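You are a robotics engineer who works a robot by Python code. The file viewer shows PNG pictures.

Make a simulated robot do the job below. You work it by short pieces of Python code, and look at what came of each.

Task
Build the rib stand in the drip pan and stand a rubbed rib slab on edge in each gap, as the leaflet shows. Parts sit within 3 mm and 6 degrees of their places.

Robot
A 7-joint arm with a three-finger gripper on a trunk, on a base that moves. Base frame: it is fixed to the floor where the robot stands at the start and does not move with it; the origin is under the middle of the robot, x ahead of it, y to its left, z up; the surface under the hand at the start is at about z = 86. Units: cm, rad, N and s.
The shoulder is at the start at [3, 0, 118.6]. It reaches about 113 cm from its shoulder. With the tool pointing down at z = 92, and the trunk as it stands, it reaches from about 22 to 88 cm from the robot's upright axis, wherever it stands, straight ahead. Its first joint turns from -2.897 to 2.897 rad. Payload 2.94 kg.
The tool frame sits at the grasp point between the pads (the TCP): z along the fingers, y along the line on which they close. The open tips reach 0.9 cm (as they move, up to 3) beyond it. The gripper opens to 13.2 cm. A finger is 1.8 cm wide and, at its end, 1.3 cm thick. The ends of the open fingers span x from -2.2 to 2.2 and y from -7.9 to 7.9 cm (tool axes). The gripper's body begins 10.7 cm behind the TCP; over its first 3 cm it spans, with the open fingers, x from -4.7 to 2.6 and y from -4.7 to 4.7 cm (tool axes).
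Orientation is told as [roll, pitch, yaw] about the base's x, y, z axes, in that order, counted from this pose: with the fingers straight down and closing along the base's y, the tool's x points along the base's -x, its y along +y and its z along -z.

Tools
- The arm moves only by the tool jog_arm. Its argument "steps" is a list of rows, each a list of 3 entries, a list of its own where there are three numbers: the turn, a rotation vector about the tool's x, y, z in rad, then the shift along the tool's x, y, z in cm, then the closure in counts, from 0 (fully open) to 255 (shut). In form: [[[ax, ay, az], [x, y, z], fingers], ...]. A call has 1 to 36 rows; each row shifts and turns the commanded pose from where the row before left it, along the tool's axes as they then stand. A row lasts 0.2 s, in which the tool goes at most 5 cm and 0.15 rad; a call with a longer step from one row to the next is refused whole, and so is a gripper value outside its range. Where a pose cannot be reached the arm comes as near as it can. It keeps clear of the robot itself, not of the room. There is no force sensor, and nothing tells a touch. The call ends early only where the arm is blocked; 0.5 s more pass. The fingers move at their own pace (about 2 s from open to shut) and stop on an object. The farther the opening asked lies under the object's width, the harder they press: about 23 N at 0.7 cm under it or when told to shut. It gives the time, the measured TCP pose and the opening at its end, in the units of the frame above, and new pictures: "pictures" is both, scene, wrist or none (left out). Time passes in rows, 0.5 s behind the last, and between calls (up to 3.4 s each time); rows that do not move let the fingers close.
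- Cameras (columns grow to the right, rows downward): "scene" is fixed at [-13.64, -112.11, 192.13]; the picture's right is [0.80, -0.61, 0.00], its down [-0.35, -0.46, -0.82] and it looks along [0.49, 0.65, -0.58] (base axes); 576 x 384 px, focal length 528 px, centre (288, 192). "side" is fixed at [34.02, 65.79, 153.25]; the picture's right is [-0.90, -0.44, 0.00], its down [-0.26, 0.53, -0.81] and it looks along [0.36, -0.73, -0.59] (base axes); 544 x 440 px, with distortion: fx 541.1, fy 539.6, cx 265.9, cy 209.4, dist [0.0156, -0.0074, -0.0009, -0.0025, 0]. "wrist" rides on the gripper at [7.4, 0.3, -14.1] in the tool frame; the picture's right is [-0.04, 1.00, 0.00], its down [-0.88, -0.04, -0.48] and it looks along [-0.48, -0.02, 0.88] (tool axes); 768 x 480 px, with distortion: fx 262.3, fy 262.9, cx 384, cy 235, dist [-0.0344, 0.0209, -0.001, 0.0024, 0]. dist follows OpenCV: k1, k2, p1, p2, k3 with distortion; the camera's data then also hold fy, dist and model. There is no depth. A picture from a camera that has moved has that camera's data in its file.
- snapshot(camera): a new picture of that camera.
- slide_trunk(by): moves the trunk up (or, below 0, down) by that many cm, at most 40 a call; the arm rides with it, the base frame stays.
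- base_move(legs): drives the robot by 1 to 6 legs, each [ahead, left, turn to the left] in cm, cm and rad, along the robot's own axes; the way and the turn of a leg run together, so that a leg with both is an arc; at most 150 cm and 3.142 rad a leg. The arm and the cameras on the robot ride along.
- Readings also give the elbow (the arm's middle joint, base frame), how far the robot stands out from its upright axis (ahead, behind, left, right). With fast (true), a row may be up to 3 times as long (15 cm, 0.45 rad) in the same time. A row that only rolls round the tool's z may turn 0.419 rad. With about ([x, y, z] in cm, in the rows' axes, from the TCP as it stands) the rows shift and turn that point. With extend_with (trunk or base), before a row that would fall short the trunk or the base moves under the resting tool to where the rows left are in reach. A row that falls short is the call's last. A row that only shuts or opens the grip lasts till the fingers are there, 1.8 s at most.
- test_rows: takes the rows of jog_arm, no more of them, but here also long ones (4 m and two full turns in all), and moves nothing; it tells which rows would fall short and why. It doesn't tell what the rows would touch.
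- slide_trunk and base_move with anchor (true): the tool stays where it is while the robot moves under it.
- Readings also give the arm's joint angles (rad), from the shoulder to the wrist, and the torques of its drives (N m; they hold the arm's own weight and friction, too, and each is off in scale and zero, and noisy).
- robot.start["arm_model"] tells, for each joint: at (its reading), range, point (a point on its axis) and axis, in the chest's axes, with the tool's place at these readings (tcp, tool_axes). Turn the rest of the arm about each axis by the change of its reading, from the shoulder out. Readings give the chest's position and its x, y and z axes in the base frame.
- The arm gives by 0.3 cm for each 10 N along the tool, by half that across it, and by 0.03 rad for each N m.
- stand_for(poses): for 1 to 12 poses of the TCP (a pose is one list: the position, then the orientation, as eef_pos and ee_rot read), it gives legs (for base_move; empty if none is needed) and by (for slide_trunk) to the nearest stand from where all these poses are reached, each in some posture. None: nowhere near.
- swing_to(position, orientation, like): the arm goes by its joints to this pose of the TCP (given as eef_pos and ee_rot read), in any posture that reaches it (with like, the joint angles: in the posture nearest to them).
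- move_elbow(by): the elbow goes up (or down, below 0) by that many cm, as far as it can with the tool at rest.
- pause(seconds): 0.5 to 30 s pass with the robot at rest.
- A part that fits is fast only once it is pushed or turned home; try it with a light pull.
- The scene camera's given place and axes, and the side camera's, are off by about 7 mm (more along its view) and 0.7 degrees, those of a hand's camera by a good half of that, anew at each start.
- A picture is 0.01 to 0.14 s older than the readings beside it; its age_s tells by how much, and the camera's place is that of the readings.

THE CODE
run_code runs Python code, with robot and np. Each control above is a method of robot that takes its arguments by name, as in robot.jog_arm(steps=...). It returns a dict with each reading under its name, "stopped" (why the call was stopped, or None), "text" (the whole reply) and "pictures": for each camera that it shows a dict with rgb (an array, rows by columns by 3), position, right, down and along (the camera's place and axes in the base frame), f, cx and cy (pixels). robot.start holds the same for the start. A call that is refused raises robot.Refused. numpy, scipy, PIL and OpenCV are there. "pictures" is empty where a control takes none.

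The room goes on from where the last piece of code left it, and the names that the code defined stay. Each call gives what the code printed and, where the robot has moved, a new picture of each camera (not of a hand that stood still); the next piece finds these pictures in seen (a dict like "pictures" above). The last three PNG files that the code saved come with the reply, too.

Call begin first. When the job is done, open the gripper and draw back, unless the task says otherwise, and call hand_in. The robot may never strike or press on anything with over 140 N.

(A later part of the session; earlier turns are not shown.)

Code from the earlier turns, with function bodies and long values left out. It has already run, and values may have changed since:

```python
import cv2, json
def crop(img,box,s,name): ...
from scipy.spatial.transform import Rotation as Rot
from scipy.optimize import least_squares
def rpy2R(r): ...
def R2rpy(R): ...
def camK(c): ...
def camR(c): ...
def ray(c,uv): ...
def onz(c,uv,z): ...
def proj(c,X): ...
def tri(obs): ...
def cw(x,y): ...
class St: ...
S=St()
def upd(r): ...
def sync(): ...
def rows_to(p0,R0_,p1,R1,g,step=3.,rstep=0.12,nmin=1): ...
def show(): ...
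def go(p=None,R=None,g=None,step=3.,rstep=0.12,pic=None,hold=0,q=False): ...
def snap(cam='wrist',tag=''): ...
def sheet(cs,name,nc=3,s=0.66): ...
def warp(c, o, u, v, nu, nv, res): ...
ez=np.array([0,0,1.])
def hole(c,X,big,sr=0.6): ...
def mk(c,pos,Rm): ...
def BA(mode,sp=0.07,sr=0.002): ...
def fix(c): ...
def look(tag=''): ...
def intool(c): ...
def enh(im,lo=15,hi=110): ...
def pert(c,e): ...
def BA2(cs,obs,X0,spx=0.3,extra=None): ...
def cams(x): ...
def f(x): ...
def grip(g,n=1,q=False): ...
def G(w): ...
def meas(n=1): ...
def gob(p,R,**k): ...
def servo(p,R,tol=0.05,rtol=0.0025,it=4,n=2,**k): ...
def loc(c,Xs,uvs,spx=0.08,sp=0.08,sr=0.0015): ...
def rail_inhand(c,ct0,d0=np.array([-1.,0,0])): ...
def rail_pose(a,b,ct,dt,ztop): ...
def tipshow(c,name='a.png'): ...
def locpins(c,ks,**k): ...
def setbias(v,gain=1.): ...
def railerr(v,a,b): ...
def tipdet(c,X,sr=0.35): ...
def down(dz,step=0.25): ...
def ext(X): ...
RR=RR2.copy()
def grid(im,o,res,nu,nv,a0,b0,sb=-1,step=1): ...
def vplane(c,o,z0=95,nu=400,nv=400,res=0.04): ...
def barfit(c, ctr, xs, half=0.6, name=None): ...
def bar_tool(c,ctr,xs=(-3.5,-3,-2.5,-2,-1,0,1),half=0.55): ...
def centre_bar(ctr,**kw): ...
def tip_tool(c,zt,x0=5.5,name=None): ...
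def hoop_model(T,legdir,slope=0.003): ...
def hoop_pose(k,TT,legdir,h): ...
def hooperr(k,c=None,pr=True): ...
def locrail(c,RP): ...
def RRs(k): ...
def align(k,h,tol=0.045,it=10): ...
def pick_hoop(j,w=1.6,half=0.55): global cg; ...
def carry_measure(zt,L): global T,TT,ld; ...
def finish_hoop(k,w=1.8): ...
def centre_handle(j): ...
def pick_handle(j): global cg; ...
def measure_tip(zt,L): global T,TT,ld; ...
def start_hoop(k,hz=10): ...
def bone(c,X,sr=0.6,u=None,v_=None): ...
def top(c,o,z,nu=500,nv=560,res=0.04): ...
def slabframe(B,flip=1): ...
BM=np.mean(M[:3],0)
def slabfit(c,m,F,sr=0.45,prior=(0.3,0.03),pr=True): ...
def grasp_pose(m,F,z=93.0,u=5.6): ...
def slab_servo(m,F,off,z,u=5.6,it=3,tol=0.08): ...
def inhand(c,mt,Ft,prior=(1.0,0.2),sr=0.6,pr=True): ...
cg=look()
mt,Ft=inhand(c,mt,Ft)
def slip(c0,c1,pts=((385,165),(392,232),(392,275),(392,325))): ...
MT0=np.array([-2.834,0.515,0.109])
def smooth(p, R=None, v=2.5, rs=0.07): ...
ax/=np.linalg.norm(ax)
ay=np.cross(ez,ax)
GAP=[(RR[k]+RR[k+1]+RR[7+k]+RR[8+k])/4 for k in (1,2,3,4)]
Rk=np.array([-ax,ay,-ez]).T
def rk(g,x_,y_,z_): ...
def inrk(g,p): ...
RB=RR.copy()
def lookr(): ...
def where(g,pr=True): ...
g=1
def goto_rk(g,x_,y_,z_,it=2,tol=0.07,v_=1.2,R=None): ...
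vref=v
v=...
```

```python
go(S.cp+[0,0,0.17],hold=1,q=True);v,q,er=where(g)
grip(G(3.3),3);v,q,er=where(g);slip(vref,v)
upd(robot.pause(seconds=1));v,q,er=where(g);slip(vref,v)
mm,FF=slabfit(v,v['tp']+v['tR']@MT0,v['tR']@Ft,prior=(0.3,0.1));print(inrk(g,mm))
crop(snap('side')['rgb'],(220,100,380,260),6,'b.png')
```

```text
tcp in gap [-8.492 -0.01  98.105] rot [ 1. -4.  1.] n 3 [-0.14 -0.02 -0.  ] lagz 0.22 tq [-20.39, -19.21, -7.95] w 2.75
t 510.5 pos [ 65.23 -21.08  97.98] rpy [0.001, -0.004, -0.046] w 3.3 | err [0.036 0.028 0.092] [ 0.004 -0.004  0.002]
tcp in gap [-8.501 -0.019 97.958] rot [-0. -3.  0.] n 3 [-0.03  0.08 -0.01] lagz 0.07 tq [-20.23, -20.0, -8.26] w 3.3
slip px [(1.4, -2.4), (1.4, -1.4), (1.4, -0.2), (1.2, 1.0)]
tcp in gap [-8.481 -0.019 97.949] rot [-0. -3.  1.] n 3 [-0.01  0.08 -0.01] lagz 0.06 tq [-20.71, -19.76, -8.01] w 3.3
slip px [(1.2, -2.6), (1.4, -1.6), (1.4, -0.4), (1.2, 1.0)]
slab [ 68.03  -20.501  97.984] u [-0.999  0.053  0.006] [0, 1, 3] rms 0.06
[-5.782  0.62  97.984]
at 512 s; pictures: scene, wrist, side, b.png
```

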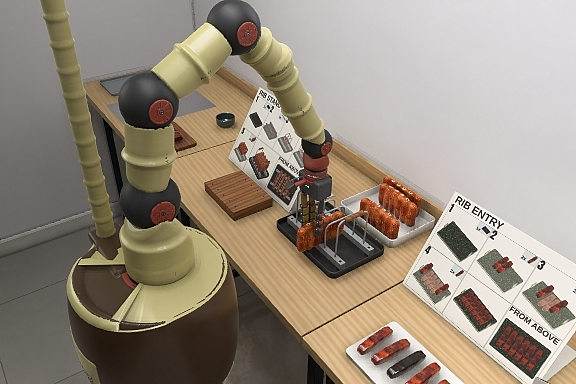

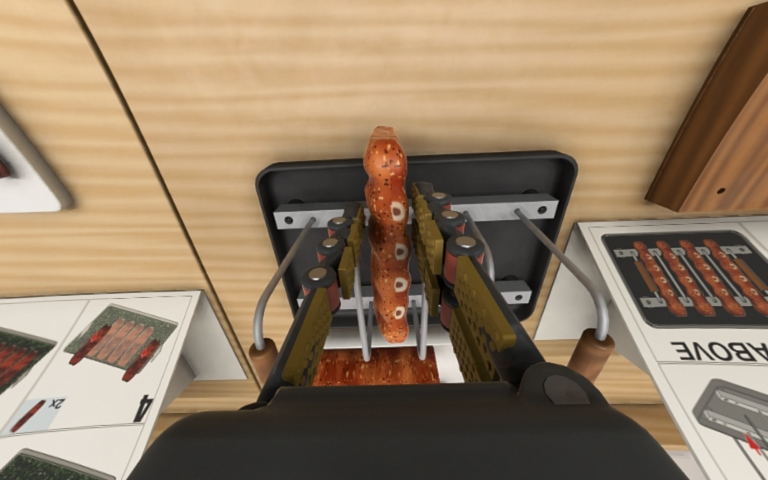

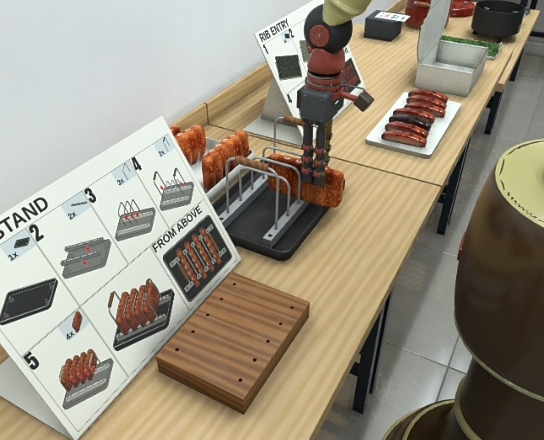

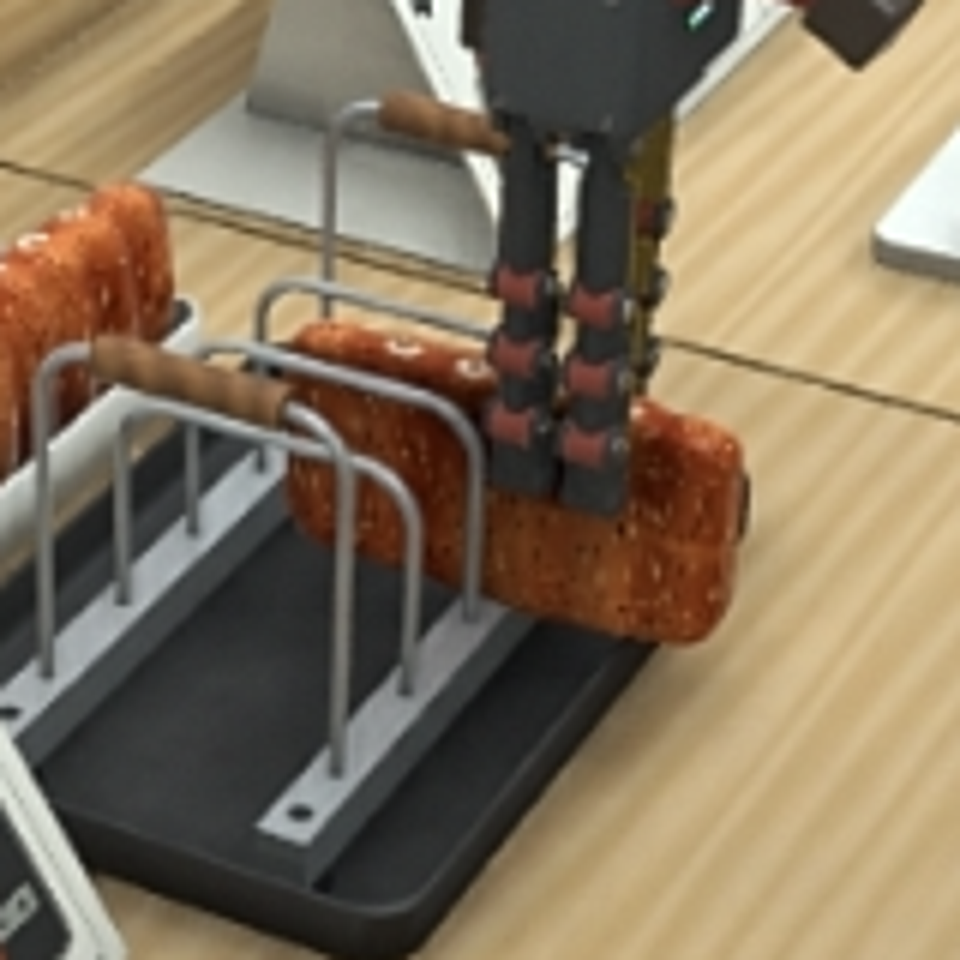

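```python
def slabstate(g,v,mm,FF,prior=(0.15,0.05),sr=0.5):
    mm,FF=slabfit(v,mm,FF,sr=sr,prior=prior,pr=False);u=FF[:,0]
    print('   slab bones',inrk(g,mm),'yaw %.3f noseup %.3f'%(-u@ay,-u[2]));return mm,FF
def rotw(axis,a): return Rot.from_rotvec(np.array(axis)*a).as_matrix()
U2=5.9
p2=mm+FF@[U2,-0.62,0];q2=inrk(g,p2);yw=-FF[:,0]@ay;print(q2,yw)
R2=rotw(ez,yw+0.022)@Rk
v,q,er=goto_rk(g,q2[0],q2[1],98.0,2,v_=0.5,R=R2);mm,FF=slabstate(g,v,mm,FF)
grip(255,3);v,q,er=where(g);mm,FF=slabstate(g,v,mm,FF)
mt,Ft=v['tR'].T@(mm-v['tp']),v['tR'].T@FF;print(mt,Ft[:,0]);v2=v
go(S.cp+[0,0,-0.13]-ax*0.18,rotw(ay,-0.02)@S.cR,hold=2,q=True)
v,q,er=where(g);mm,FF=slabstate(g,v,v['tp']+v['tR']@mt,v['tR']@Ft);slip(v2,v,((385,215),(397,265),(397,305),(397,350)))
```

```text
[-11.685   0.031  98.021] -0.00529067911108273
tcp in gap [-11.654  -0.013  97.881] rot [-2. -2. 19.] n 2 [ 0.04  0.   -0.03] lagz -0.04 tq [-18.48, -19.39, -7.77] w 3.3
   slab bones [-5.78   0.629 97.98 ] yaw -0.004 noseup -0.007
t 515.2 pos [ 62.24 -20.79  97.99] rpy [-0.003, -0.002, -0.027] w 2.59 | err [0.226 0.137 0.072] [-0.    -0.002  0.004]
tcp in gap [-11.666   0.067  97.931] rot [-2. -1. 20.] n 2 [-0.07  0.   -0.05] lagz 0.01 tq [-18.98, -19.14, -7.76] w 2.59
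   slab bones [-5.777  0.626 97.98 ] yaw -0.003 noseup -0.008
[-5.9    0.442 -0.044] [ 1.     0.023 -0.01 ]
tcp in gap [-11.831   0.016  97.816] rot [  2. -19.  22.] n 2 [-0.01  0.13  0.02] lagz 0.03 tq [-17.72, -18.52, -7.55] w 2.59
   slab bones [-5.943  0.586 97.979] yaw -0.003 noseup 0.013
slip px [(0.0, -0.2), (0.0, -0.2), (0.0, 0.0), (0.0, 0.0)]
at 516 s; pictures: scene, wrist, side
```

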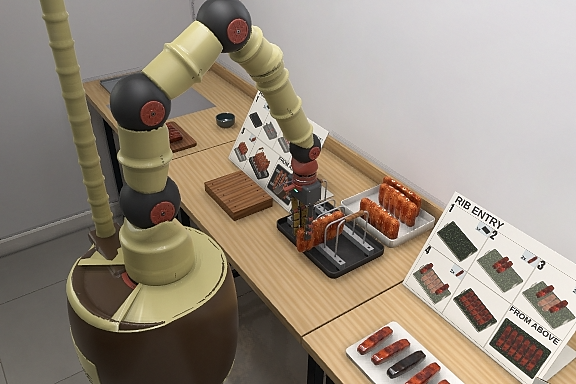

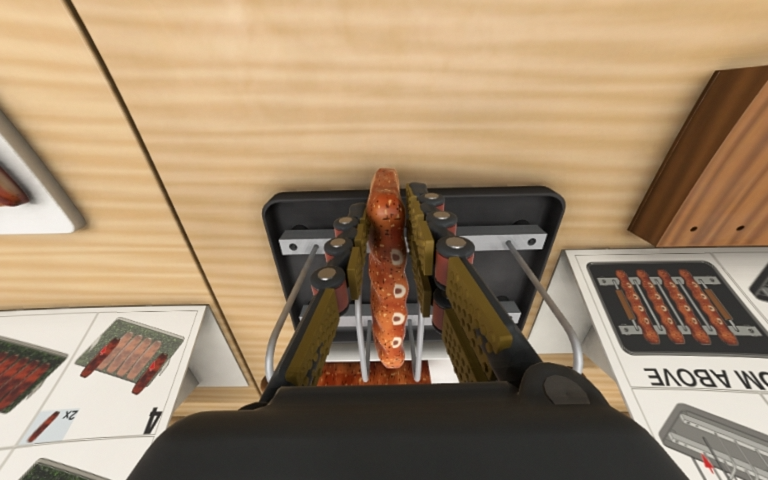

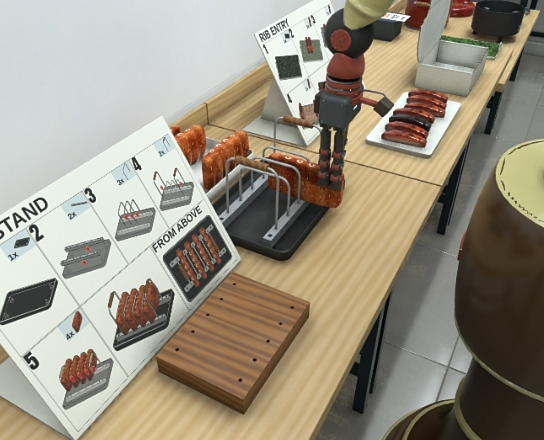

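```python
SP=((385,215),(397,265),(397,305),(397,350))
while q[0]<-8.55:
    dx=min(0.7,-8.4-q[0])
    go(S.cp+ax*dx-ay*q[1]*0.4*0,step=0.25,hold=1,q=True);v,q,er=where(g);mm,FF=slabstate(g,v,v['tp']+v['tR']@mt,v['tR']@Ft);s=slip(v2,v,SP)
    if np.abs(s).max()>3 or v['e'][0]<-0.25: break
crop(snap('side')['rgb'],(220,100,380,260),6,'b.png')
```

```text
tcp in gap [-11.132   0.013  97.884] rot [ -1. -15.  20.] n 2 [ 0.02  0.03 -0.05] lagz 0.10 tq [-18.56, -18.68, -7.58] w 2.59
   slab bones [-5.247  0.553 98.011] yaw -0.007 noseup -0.003
slip px [(0.0, 0.4), (-0.2, 0.2), (-0.2, 0.0), (-0.6, -0.6)]
tcp in gap [-10.466   0.076  97.913] rot [ -2. -16.  19.] n 2 [ 0.02  0.04 -0.05] lagz 0.12 tq [-18.72, -19.59, -8.22] w 2.55
   slab bones [-4.575  0.603 98.031] yaw 0.008 noseup -0.004
slip px [(0.0, 0.8), (-0.2, 0.4), (-0.4, -0.2), (-1.0, -1.2)]
tcp in gap [-9.801  0.073 98.006] rot [ -2. -17.  19.] n 3 [-0.09 -0.02 -0.05] lagz 0.22 tq [-19.94, -18.98, -7.76] w 2.55
   slab bones [-3.944  0.538 98.124] yaw -0.014 noseup -0.040
slip px [(0.0, 2.0), (-0.8, 1.0), (-1.2, -0.6), (-2.0, -3.0)]
tcp in gap [-9.387 -0.003 97.996] rot [ -0. -16.  20.] n 3 [-0.02 -0.05  0.05] lagz 0.21 tq [-18.95, -20.41, -10.05] w 2.55
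   slab bones [-3.519  0.494 98.106] yaw 0.012 noseup -0.033
slip px [(0.2, 1.8), (-0.8, 1.0), (-1.2, -0.4), (-2.0, -2.6)]
tcp in gap [-9.289  0.125 98.002] rot [ 2.  1. 23.] n 3 [-0.05  0.02  0.02] lagz 0.21 tq [-21.47, -25.54, -16.12] w 2.55
   slab bones [-3.421  0.591 98.028] yaw -0.023 noseup -0.036
slip px [(0.8, 1.0), (-0.6, 0.6), (-1.6, -0.2), (-2.8, -1.6)]
tcp in gap [-8.232  0.129 98.089] rot [-0. -4. 23.] n 0 [0. 0. 0.] lagz 0.30 tq [-22.26, -24.26, -14.52] w 2.55
   slab bones [-2.369  0.57  98.134] yaw -0.002 noseup -0.034
slip px [(0.8, 1.0), (-1.0, 0.6), (-2.2, -0.4), (-3.6, -2.0)]
at 522 s; pictures: scene, wrist, side, b.png
```

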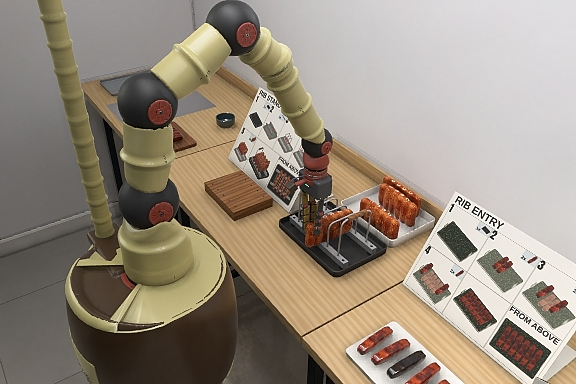

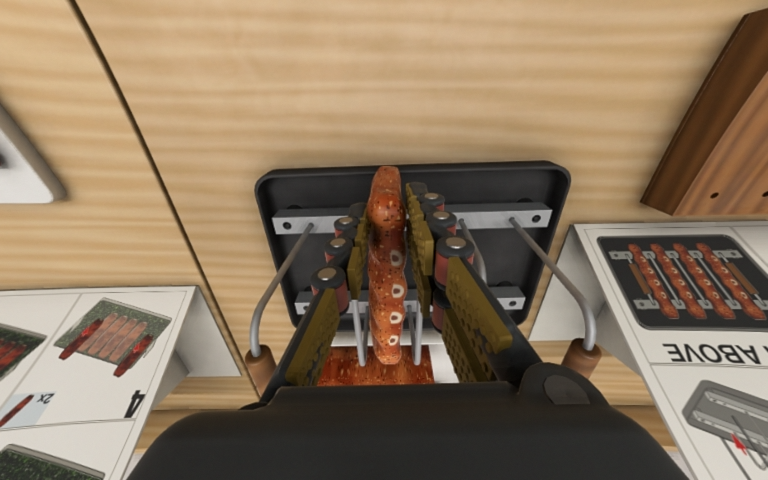

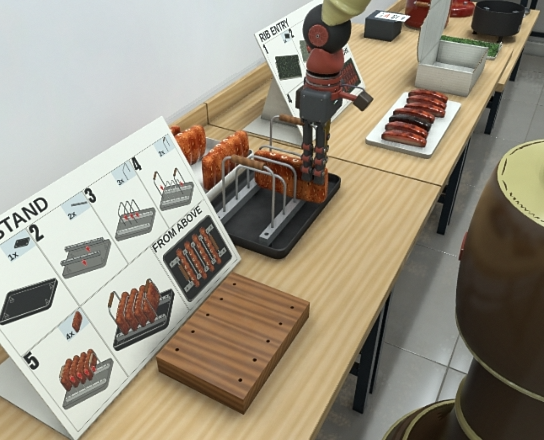

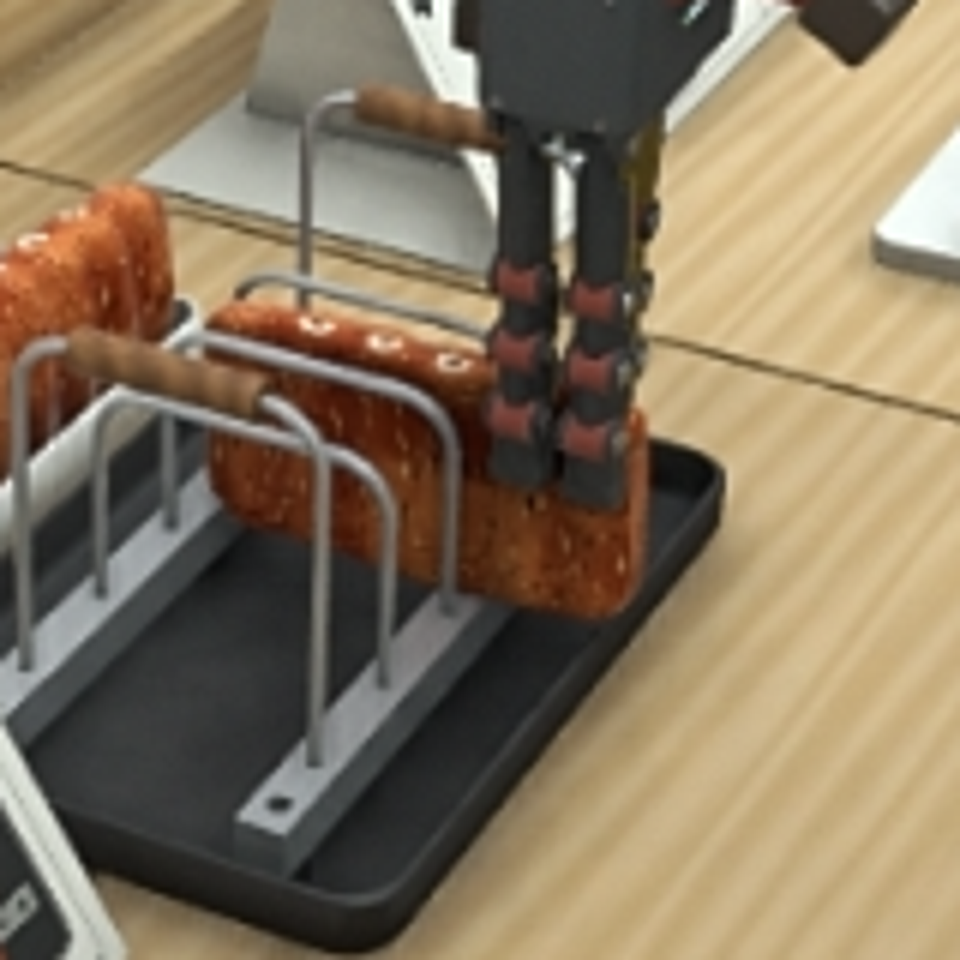

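```python
go(S.cp-ax*0.9+[0,0,0.1],step=0.2,hold=1);c=look();slip(v2,c,SP);print(S.r['joint torques'])
RR0=RR.copy()
def refit(cs,RRc,sr=1.0,ks=(0,6,7,13)):
    ob=[]
    for c in cs:
        for k in ks:
            best=None
            for dx in ((-.7,0,.7) if sr>0.6 else (0,)):
                h=hole(c,RRc[k]+[dx,0,0],True,0.4)
                if h and abs(h[1]-0.84)<0.08: best=h
            if best: ob.append((k,best[2]))
    A=np.array([RR0[k] for k,_ in ob]);B=np.array([X for _,X in ob]);o=RR0.mean(0)
    def T(x,X): return (X-o)@rotw(ez,x[2]).T+o+[x[0],x[1],0]
    s=least_squares(lambda x:(T(x,A)-B)[:,:2].ravel(),np.zeros(3),loss='soft_l1',f_scale=0.05);print('pan shift',s.x,[k for k,_ in ob],np.std(s.fun).round(3))
    return T(s.x,RR0)
def setrack(RRn):
    global RR,RB,ax,ay,GAP,Rk
    RR=RRn;RB=RR.copy();RB[1:6]=np.nan;RB[8:13]=np.nan
    ax=(RR[8:13]-RR[1:6]).mean(0)*[1,1,0];ax/=np.linalg.norm(ax);ay=np.cross(ez,ax)
    GAP=[(RR[k]+RR[k+1]+RR[7+k]+RR[8+k])/4 for k in (1,2,3,4)];Rk=np.array([-ax,ay,-ez]).T
setrack(refit([c],RR+[0.8,0,0]))
v,q,er=where(g);mm,FF=slabstate(g,v,v['tp']+v['tR']@mt,v['tR']@Ft)
```

```text
t 523.3 pos [ 65.36 -21.04  98.  ] rpy [-0.004, -0.018, -0.032] w 2.55 | err [0.229 0.034 0.112] [-0.001  0.002 -0.001]
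slip px [(0.6, 1.8), (-1.2, 1.0), (-2.4, -0.8), (-3.8, -3.2)]
[-0.01, -20.2, -20.18, -8.06, -0.09, 0.2, 0.02]
pan shift [ 0.934 -0.157  0.007] [0, 6, 13] 0.003
tcp in gap [-9.502  0.13  97.996] rot [ -4. -18.   8.] n 3 [ 0.   -0.01  0.  ] lagz 0.11 tq [-20.2, -20.18, -8.06] w 2.55
   slab bones [-3.646  0.467 98.115] yaw -0.017 noseup -0.040
at 523 s; pictures: scene, wrist, side
```

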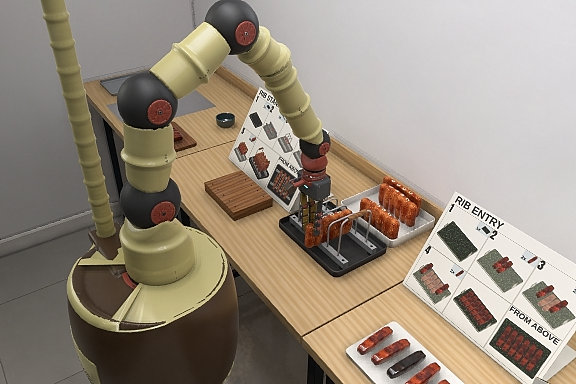

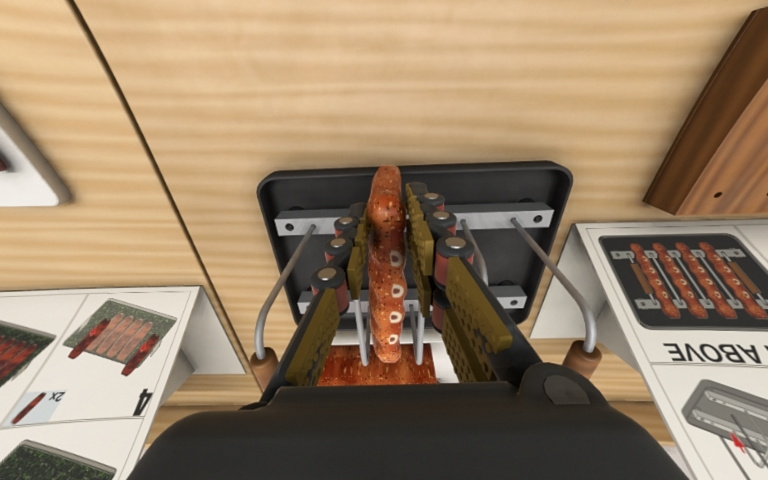

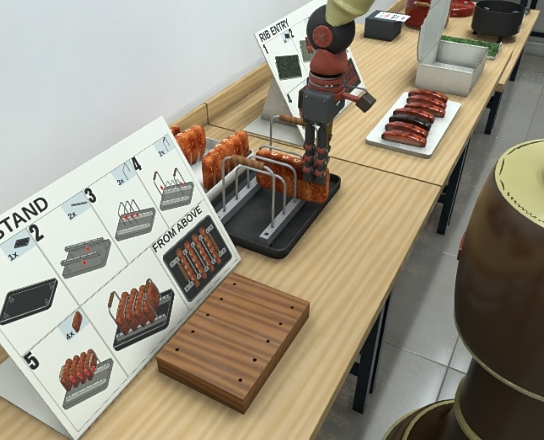

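```python
for i in range(5):
    dx=max(-0.7,-5.72-inrk(g,mm)[0])
    if dx>-0.08: break
    go(S.cp+ax*dx,step=0.25,hold=1,q=True);v,q,er=where(g);mm,FF=slabstate(g,v,v['tp']+v['tR']@mt,v['tR']@Ft);s=slip(v2,v,SP)
crop(snap('side')['rgb'],(220,100,380,260),6,'b.png')
```

```text
tcp in gap [-10.094   0.202  98.   ] rot [ -6. -22.   8.] n 3 [ 0.01  0.01 -0.04] lagz 0.11 tq [-20.07, -18.98, -7.37] w 2.55
   slab bones [-4.243  0.533 98.141] yaw -0.014 noseup -0.039
slip px [(0.6, 1.8), (-1.2, 1.0), (-2.4, -0.8), (-4.0, -3.4)]
tcp in gap [-10.798   0.142  97.955] rot [ -6. -21.   7.] n 2 [ 0.05 -0.05 -0.07] lagz 0.07 tq [-18.86, -18.84, -7.6] w 2.55
   slab bones [-4.926  0.467 98.095] yaw -0.022 noseup -0.020
slip px [(0.8, 1.2), (-1.2, 0.8), (-2.4, -0.4), (-4.0, -2.6)]
tcp in gap [-11.672   0.118  97.89 ] rot [ -5. -23.   8.] n 2 [ 0.02  0.01 -0.01] lagz 0.00 tq [-18.83, -19.61, -7.8] w 2.55
   slab bones [-5.794  0.43  98.051] yaw -0.046 noseup -0.010
slip px [(1.0, 0.6), (-1.0, 0.4), (-2.6, -0.2), (-4.2, -1.6)]
at 526 s; pictures: scene, wrist, side, b.png
```

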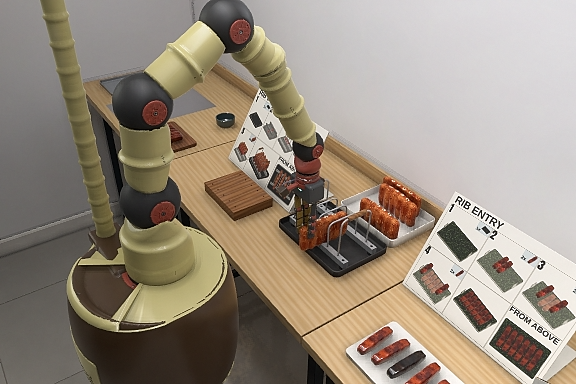

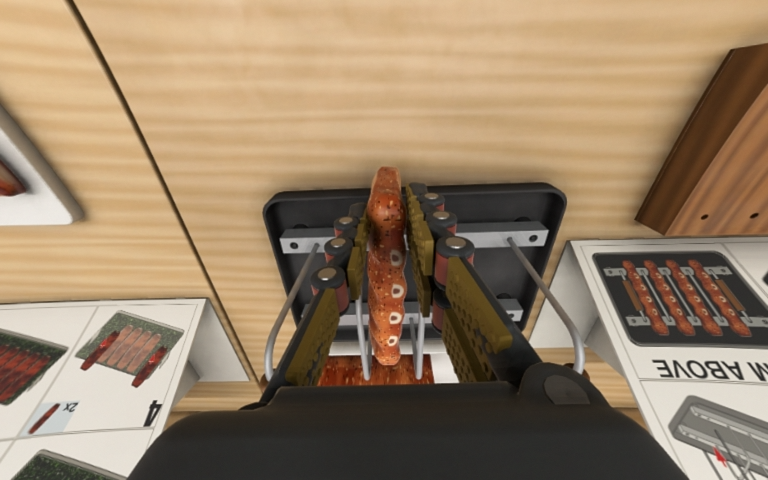

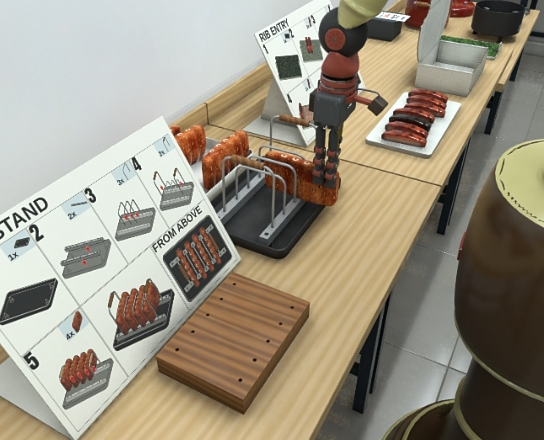

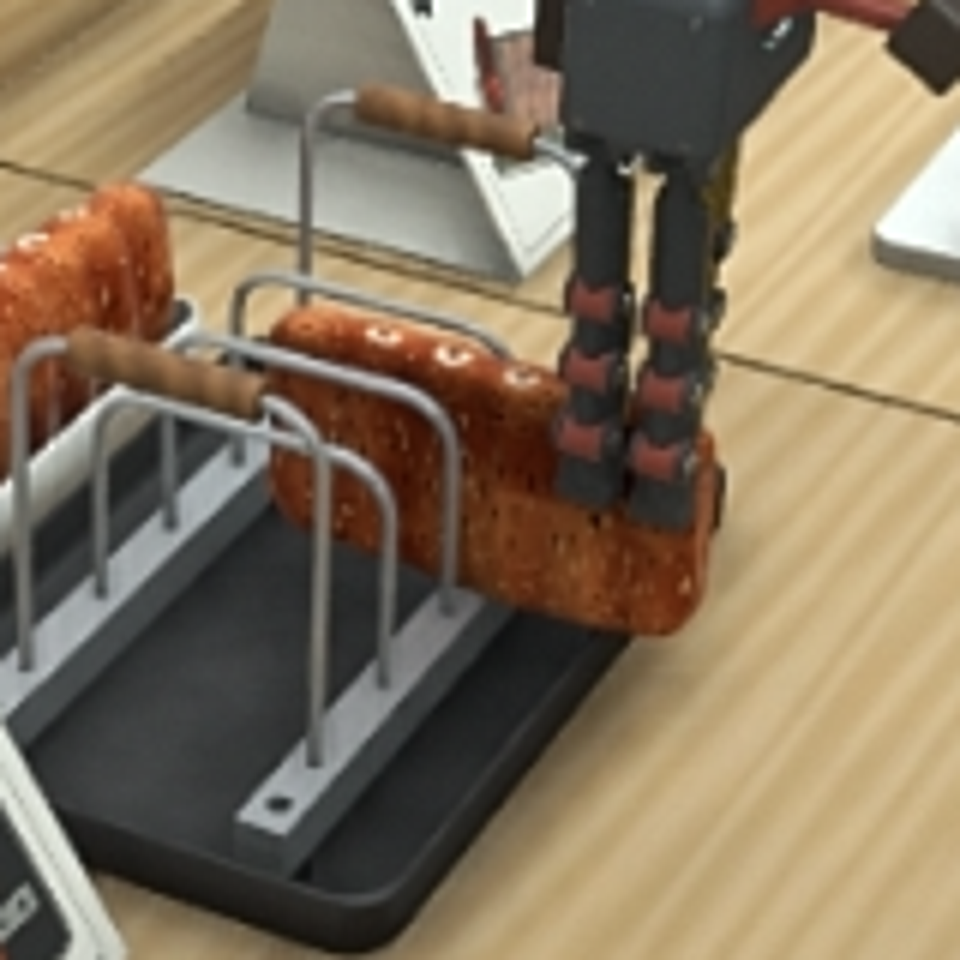

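```python
go(S.cp+ay*(0.1-0.22)+[0,0,-0.03],rotw(ez,0.037)@S.cR,step=0.15,rstep=0.015,hold=1,q=True);v,q,er=where(g);mm,FF=slabstate(g,v,v['tp']+v['tR']@mt,v['tR']@Ft)
grip(G(3.3),3);v,q,er=where(g)
def restfit(g,v,mm,FF,z=97.98):
    u=FF[:,0]*[1,1,0];u/=np.linalg.norm(u);n=np.cross(u,ez);F0=np.array([u,n,np.cross(u,n)]).T;m0=mm.copy();m0[2]=z
    return slabstate(g,v,m0,F0,prior=(0.04,0.004),sr=0.6)
mm,FF=restfit(g,v,mm,FF);setbias(v)
U2=5.7
def regrasp_pose(mm,FF):
    p2=mm+FF@[U2,-0.6,0];return inrk(g,p2),rotw(ez,-FF[:,0]@ay+0.02)@Rk
q2,R2=regrasp_pose(mm,FF);print(q2)
v,q,er=goto_rk(g,q2[0],q2[1],97.9,2,v_=0.5,R=R2);mm,FF=restfit(g,v,mm,FF)
v,q,er=goto_rk(g,q2[0],q2[1],95.3,1,v_=0.5,R=R2);mm,FF=restfit(g,v,mm,FF)
v,q,er=goto_rk(g,q2[0],q2[1],92.9,2,v_=0.5,R=R2);mm,FF=restfit(g,v,mm,FF)
crop(snap('side')['rgb'],(220,100,380,260),6,'b.png')
```

```text
tcp in gap [-11.703  -0.062  97.866] rot [ -3. -23.  47.] n 2 [ 0.04 -0.07 -0.07] lagz 0.01 tq [-18.47, -18.89, -8.0] w 2.55
   slab bones [-5.835  0.48  98.033] yaw -0.006 noseup -0.002
t 528.2 pos [ 63.11 -21.09  97.87] rpy [-0.003, -0.024, 0.008] w 3.34 | err [0.082 0.019 0.012] [ 0.    -0.004  0.002]
tcp in gap [-11.655  -0.05   97.799] rot [ -4. -23.  46.] n 2 [ 0.02 -0.03 -0.06] lagz -0.06 tq [-18.83, -19.22, -7.83] w 3.34
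   slab bones [-5.761  0.557 97.982] yaw 0.006 noseup 0.000
[-11.458  -0.075  97.98 ]
tcp in gap [-11.402  -0.11   97.946] rot [ 2. -2. 25.] n 2 [-0.06 -0.04 -0.04] lagz -0.01 tq [-19.74, -19.51, -8.06] w 3.34
   slab bones [-5.763  0.551 97.985] yaw 0.001 noseup 0.001
tcp in gap [-11.379   0.049  95.491] rot [ 1.  2. 25.] n 2 [-0.01 -0.08 -0.05] lagz 0.13 tq [-20.73, -19.3, -7.25] w 3.34
tcp in gap [-11.496  -0.035  95.311] rot [ 1.  2. 25.] n 2 [ 0.05 -0.12 -0.07] lagz 0.10 tq [-19.92, -19.28, -7.5] w 3.34
   slab bones [-5.738  0.575 97.972] yaw 0.008 noseup -0.001
tcp in gap [-11.425  -0.103  92.799] rot [ 2.  2. 25.] n 2 [-0.11 -0.03  0.03] lagz -0.02 tq [-20.78, -19.07, -6.95] w 3.34
   slab bones [-5.785  0.546 97.945] yaw -0.005 noseup -0.005
at 534 s; pictures: scene, wrist, side, b.png
```

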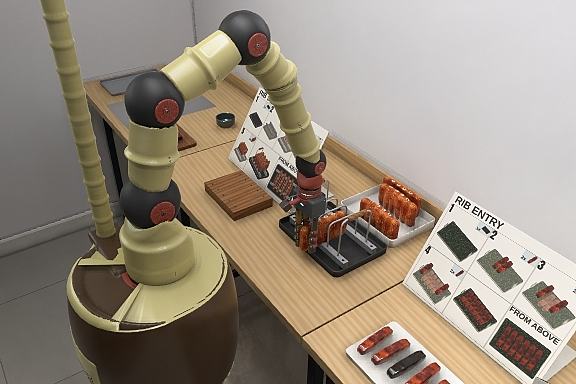

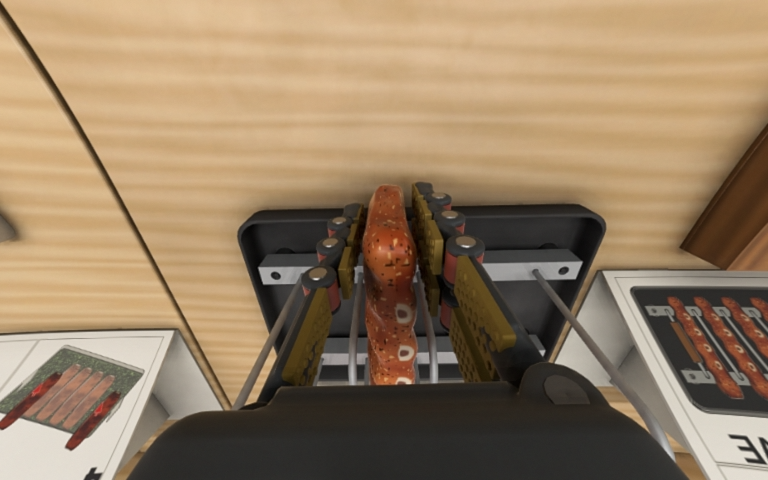

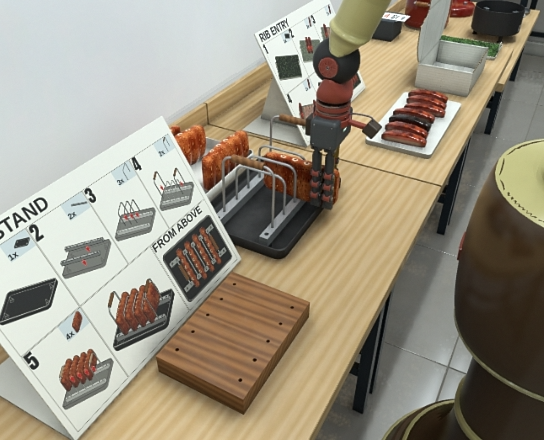

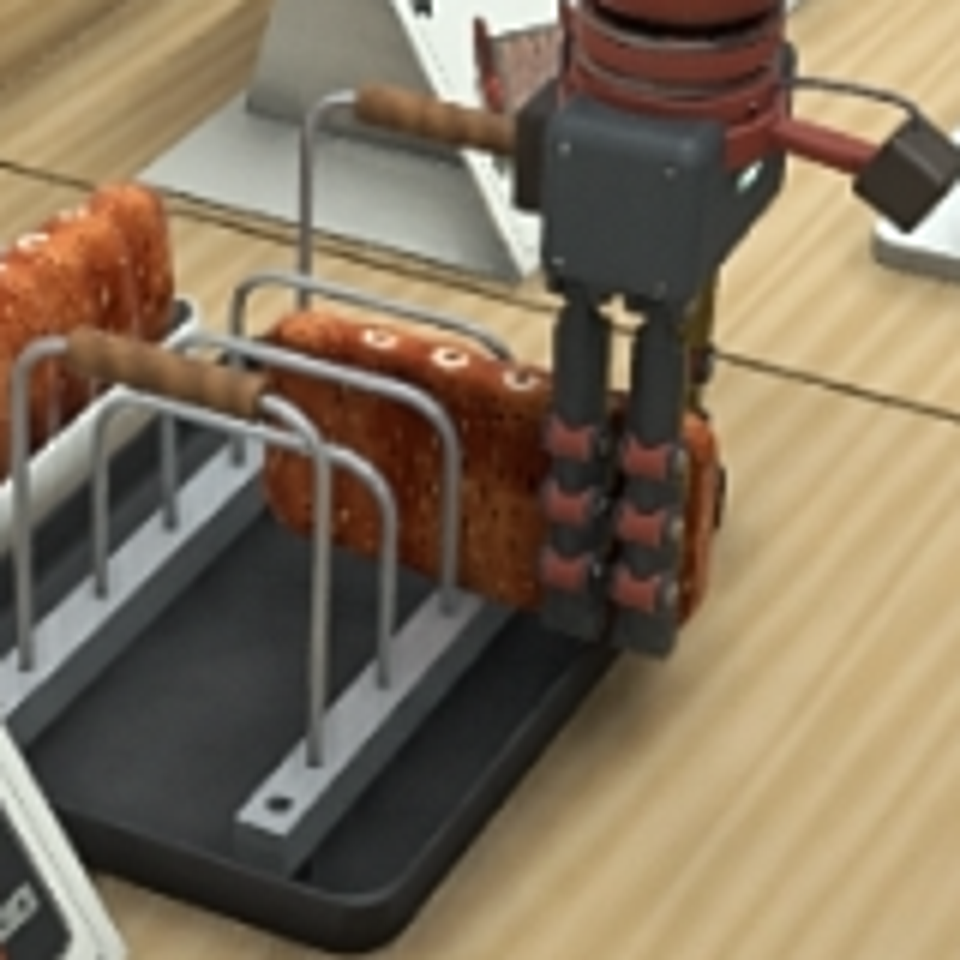

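```python
def track(c0,c1,uv,hw=9,hh=10):
    g0=cv2.cvtColor(c0['rgb'],cv2.COLOR_RGB2GRAY).astype(np.float32);g1=cv2.cvtColor(c1['rgb'],cv2.COLOR_RGB2GRAY).astype(np.float32);x_,y_=int(round(uv[0])),int(round(uv[1]))
    t=cv2.resize(g0[y_-hh:y_+hh+1,x_-hw:x_+hw+1],None,fx=8,fy=8,interpolation=cv2.INTER_CUBIC);s=cv2.resize(g1[y_-hh-12:y_+hh+13,x_-hw-8:x_+hw+9],None,fx=8,fy=8,interpolation=cv2.INTER_CUBIC)
    r=cv2.matchTemplate(s,t,cv2.TM_CCOEFF_NORMED);j,i=np.unravel_index(r.argmax(),r.shape);return np.array([i/8-8,j/8-12]),r.max()
SPTS=np.array([[7.9,-0.5,7.6],[7.9,-0.5,4.5],[6.8,-0.5,0.35],[5.5,-0.5,0.2],BM[3],BM[2]])
def held(c0,c1,mt,Ft):
    t=intool(c0);X=mt+SPTS@Ft.T;uv=proj(t,X);d=[];ok=[]
    for k,p_ in enumerate(uv):
        if p_[1]>366: continue
        s,sc=track(c0,c1,p_,hw=7 if k<2 else 9,hh=7 if k<2 else 10)
        if sc>0.6: d.append(s);ok.append(k)
    d=np.array(d);pv=np.array([0,0,1.5])
    def T(x,X): return (X-pv)@Rot.from_rotvec(x[3:]).as_matrix().T+pv+x[:3]
    s=least_squares(lambda x:np.r_[((proj(t,T(x,X[ok]))-uv[ok]-d)/0.2).ravel(),x[:3]/0.15,x[3:]/0.05],np.zeros(6),loss='soft_l1')
    return T(s.x,mt),Rot.from_rotvec(s.x[3:]).as_matrix()@Ft,s.x,d
def heldstate(g,v,c0,mt,Ft):
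    m1,F1,x_,d=held(c0,v,mt,Ft);mm=v['tp']+v['tR']@m1;FF=v['tR']@F1;u=FF[:,0]
    nose=inrk(g,mm+FF@[-8.1,-0.5,8.86]);mid=inrk(g,mm+FF@[0,-0.5,8.86])
    print('   bones',inrk(g,mm),'yaw %.3f up %.3f'%(-u@ay,-u[2]),'nose x %.2f h %.2f'%(nose[0],nose[2]-89.12),'mid h %.2f'%(mid[2]-89.12),'slip',x_.round(3),len(d))
    return mm,FF,nose
def lvl(mm,FF,z=97.98):
    u=FF[:,0]*[1,1,0];u/=np.linalg.norm(u);n=np.cross(u,ez);m0=mm.copy();m0[2]=z;return m0,np.array([u,n,np.cross(u,n)]).T
mm=rk(g,-5.76,0.555,97.98);FF=rotw(ez,0.003)@Rk
v0=v;mt,Ft=v['tR'].T@(mm-v['tp']),v['tR'].T@FF
grip(255,3);v,q,er=where(g);mm,FF,nose=heldstate(g,v,v0,mt,Ft)
go(S.cp+[0,0,-0.18]-ax*0.1,rotw(ay,-0.03)@S.cR,hold=2,q=True);v,q,er=where(g);mm,FF,nose=heldstate(g,v,v0,mt,Ft)
for i in range(3):
    go(S.cp+ax*0.6,step=0.25,hold=1,q=True);v,q,er=where(g);mm,FF,nose=heldstate(g,v,v0,mt,Ft)
```

```text
t 535.3 pos [ 63.49 -21.13  92.83] rpy [0.003, 0.003, -0.016] w 2.66 | err [0.328 0.103 0.015] [ 0.003  0.002 -0.001]
tcp in gap [-11.376  -0.077  92.839] rot [ 2.  3. 26.] n 2 [-0.06 -0.04  0.01] lagz 0.02 tq [-20.78, -19.2, -6.88] w 2.66
   bones [-5.752  0.549 97.975] yaw 0.008 up -0.001 nose x 2.34 h -0.01 mid h -0.00 slip [ 0.045 -0.067  0.038  0.001  0.    -0.004] 6
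tcp in gap [-11.526  -0.078  92.733] rot [ -2. -29.  26.] n 2 [ 0.08 -0.05  0.03] lagz 0.10 tq [-20.46, -18.67, -6.29] w 2.66
   bones [-5.955  0.532 97.976] yaw 0.000 up 0.019 nose x 2.31 h 0.15 mid h -0.00 slip [ 0.019 -0.043  0.041 -0.     0.013  0.003] 6
tcp in gap [-11.089  -0.101  92.746] rot [ -0. -27.  27.] n 2 [-0.07 -0.05 -0.05] lagz 0.11 tq [-20.35, -19.12, -6.97] w 2.66
   bones [-5.51   0.504 97.981] yaw 0.000 up 0.017 nose x 2.74 h 0.14 mid h 0.00 slip [ 0.022 -0.046  0.039  0.001  0.013  0.004] 6
tcp in gap [-10.551  -0.098  92.752] rot [ -1. -26.  25.] n 2 [-0.02 -0.08  0.06] lagz 0.12 tq [-20.32, -18.89, -7.14] w 2.66
   bones [-4.987  0.51  98.002] yaw -0.001 up 0.020 nose x 3.29 h 0.19 mid h 0.03 slip [ 0.014 -0.058  0.04   0.004  0.009  0.004] 6
tcp in gap [-9.807 -0.14  92.768] rot [ -0. -27.  26.] n 2 [-0.06 -0.13 -0.04] lagz 0.13 tq [-19.76, -18.35, -7.15] w 2.66
   bones [-4.419  0.459 98.11 ] yaw -0.005 up 0.004 nose x 3.71 h 0.21 mid h 0.18 slip [ 0.308 -0.442 -0.203  0.065  0.027  0.009] 6
at 539 s; pictures: scene, wrist, side
```

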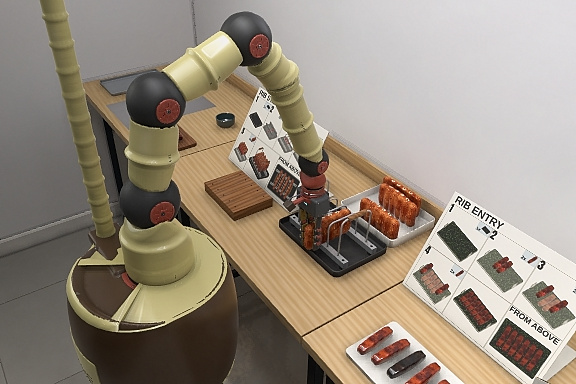

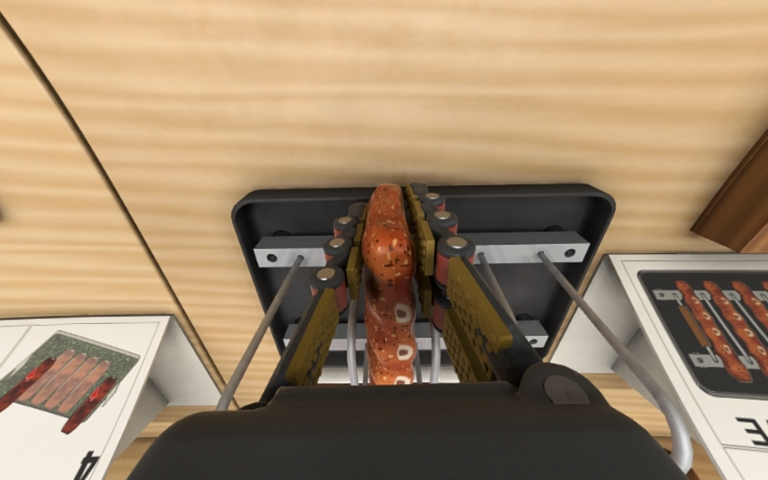

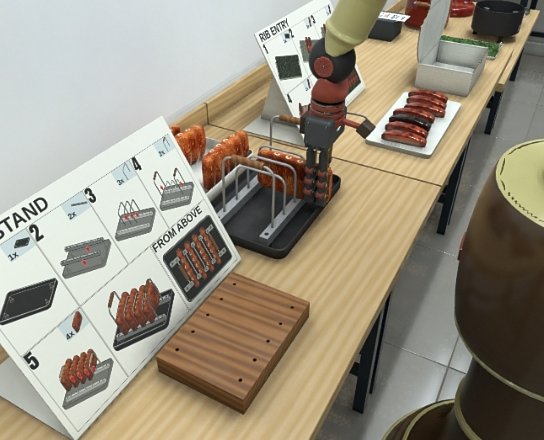

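```python
SPTS=np.array([[7.9,-0.6,5.6],[7.9,-0.55,2.6],[6.8,-0.5,0.35],[5.5,-0.5,0.2],BM[3],BM[2]])
print(proj(intool(v0),mt+SPTS@Ft.T).round(0).tolist(),held(v0,v,mt,Ft)[3].tolist())
mm,FF,nose=heldstate(g,v,v0,mt,Ft)
def advance(g,v0,mt,Ft,xend=-8.35):
    global mm,FF,v,q
    v,q,er=where(g);mm,FF,nose=heldstate(g,v,v0,mt,Ft);lag0=(v['tp']-S.cp)@ax
    for i in range(14):
        if q[0]>xend-0.1: break
        if 3.7<nose[0]<4.75 and nose[2]-89.12<0.14: d=np.array([0,0,-0.09])
        else: d=ax*min(0.4,xend-q[0])-ay*np.clip(0.5*(inrk(g,mm)[1]-0.55),-.08,.08)
        go(S.cp+d,step=0.2,hold=1,q=True);v,q,er=where(g);mm,FF,nose=heldstate(g,v,v0,mt,Ft)
        if (v['tp']-S.cp)@ax-lag0<-0.4: print('blocked');return False
    return True
ok=advance(g,v0,mt,Ft)
crop(snap('side')['rgb'],(220,100,380,260),6,'b.png')
```

```text
[[388.0, 195.0], [390.0, 216.0], [392.0, 262.0], [393.0, 288.0], [402.0, 314.0], [405.0, 353.0]] [[-0.5, -0.375], [-0.5, 0.125], [-0.5, 0.25], [-0.625, 0.125], [-0.75, -0.25], [-0.875, -0.875]]
   bones [-4.254  0.484 98.018] yaw 0.001 up 0.019 nose x 4.02 h 0.20 mid h 0.04 slip [ 0.029 -0.038  0.038  0.002  0.01   0.003] 6
tcp in gap [-9.807 -0.14  92.768] rot [ -0. -27.  26.] n 2 [-0.06 -0.13 -0.04] lagz 0.13 tq [-19.76, -18.35, -7.15] w 2.66
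   bones [-4.248  0.478 98.012] yaw -0.000 up 0.019 nose x 4.02 h 0.19 mid h 0.04 slip [ 0.025 -0.041  0.042  0.002  0.01   0.004] 6
tcp in gap [-9.438 -0.111 92.809] rot [ -1. -27.  25.] n 2 [ 0.03 -0.02 -0.02] lagz 0.17 tq [-21.23, -19.24, -7.28] w 2.66
   bones [-3.708  0.441 97.951] yaw -0.014 up -0.004 nose x 4.35 h -0.06 mid h -0.03 slip [ 0.014 -0.029  0.016  0.002  0.033  0.017] 6
tcp in gap [-9.419 -0.116 92.8  ] rot [  0. -28.  26.] n 2 [ 0.05 -0.03 -0.06] lagz 0.25 tq [-19.91, -18.81, -7.41] w 2.66
   bones [-3.692  0.436 97.945] yaw -0.014 up -0.003 nose x 4.37 h -0.06 mid h -0.03 slip [ 0.015 -0.029  0.017  0.002  0.033  0.017] 6
tcp in gap [-9.405 -0.113 92.793] rot [  0. -30.  26.] n 2 [ 0.04 -0.03 -0.07] lagz 0.34 tq [-18.75, -18.05, -7.31] w 2.66
   bones [-3.69   0.437 97.952] yaw -0.014 up -0.001 nose x 4.40 h -0.03 mid h -0.03 slip [ 0.014 -0.028  0.017  0.002  0.033  0.018] 6
tcp in gap [-9.397 -0.101 92.787] rot [ -0. -31.  26.] n 2 [ 0.01 -0.05 -0.03] lagz 0.42 tq [-18.0, -17.29, -7.18] w 2.66
   bones [-3.697  0.457 97.96 ] yaw -0.014 up 0.002 nose x 4.42 h 0.00 mid h -0.02 slip [ 0.01  -0.03   0.018  0.003  0.031  0.017] 6
tcp in gap [-9.389 -0.101 92.787] rot [ -0. -31.  26.] n 2 [ 0.01 -0.05 -0.03] lagz 0.51 tq [-18.19, -17.25, -7.19] w 2.66
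   bones [-3.698  0.464 97.969] yaw -0.013 up 0.003 nose x 4.42 h 0.01 mid h -0.01 slip [ 0.018 -0.026  0.012  0.003  0.031  0.016] 6
tcp in gap [-9.372 -0.091 92.765] rot [  1. -33.  26.] n 2 [-0.02 -0.09 -0.05] lagz 0.58 tq [-16.05, -15.77, -7.23] w 2.66
   bones [-3.717  0.513 97.973] yaw -0.013 up 0.007 nose x 4.44 h 0.06 mid h -0.00 slip [ 0.023 -0.017  0.009  0.008  0.028  0.017] 6
tcp in gap [-9.356 -0.1   92.735] rot [  3. -35.  27.] n 2 [-0.08 -0.03 -0.04] lagz 0.64 tq [-15.2, -14.83, -7.05] w 2.66
   bones [-3.759  0.534 97.985] yaw -0.011 up 0.017 nose x 4.48 h 0.15 mid h 0.01 slip [ 0.02  -0.021  0.019  0.014  0.02   0.016] 6
tcp in gap [-9.024 -0.073 92.756] rot [  2. -32.  26.] n 3 [-0.06  0.01 -0.1 ] lagz 0.66 tq [-15.05, -15.12, -7.11] w 2.66
   bones [-3.418  0.56  97.996] yaw -0.013 up 0.015 nose x 4.80 h 0.14 mid h 0.02 slip [ 0.024 -0.021  0.015  0.014  0.02   0.016] 6
tcp in gap [-8.705 -0.043 92.769] rot [  3. -31.  27.] n 3 [-0.02 -0.02 -0.03] lagz 0.67 tq [-15.73, -15.28, -7.19] w 2.66
   bones [-3.055  0.576 97.98 ] yaw -0.015 up 0.007 nose x 5.10 h 0.07 mid h 0.01 slip [ 0.029 -0.013  0.002  0.013  0.027  0.019] 6
tcp in gap [-8.299 -0.097 92.779] rot [  4. -32.  27.] n 3 [-0.04 -0.05  0.04] lagz 0.68 tq [-15.74, -15.12, -6.78] w 2.66
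   bones [-2.608  0.502 97.969] yaw -0.017 up 0.002 nose x 5.50 h 0.01 mid h -0.01 slip [ 0.027 -0.012 -0.006  0.013  0.032  0.022] 6
at 546 s; pictures: scene, wrist, side, b.png
```

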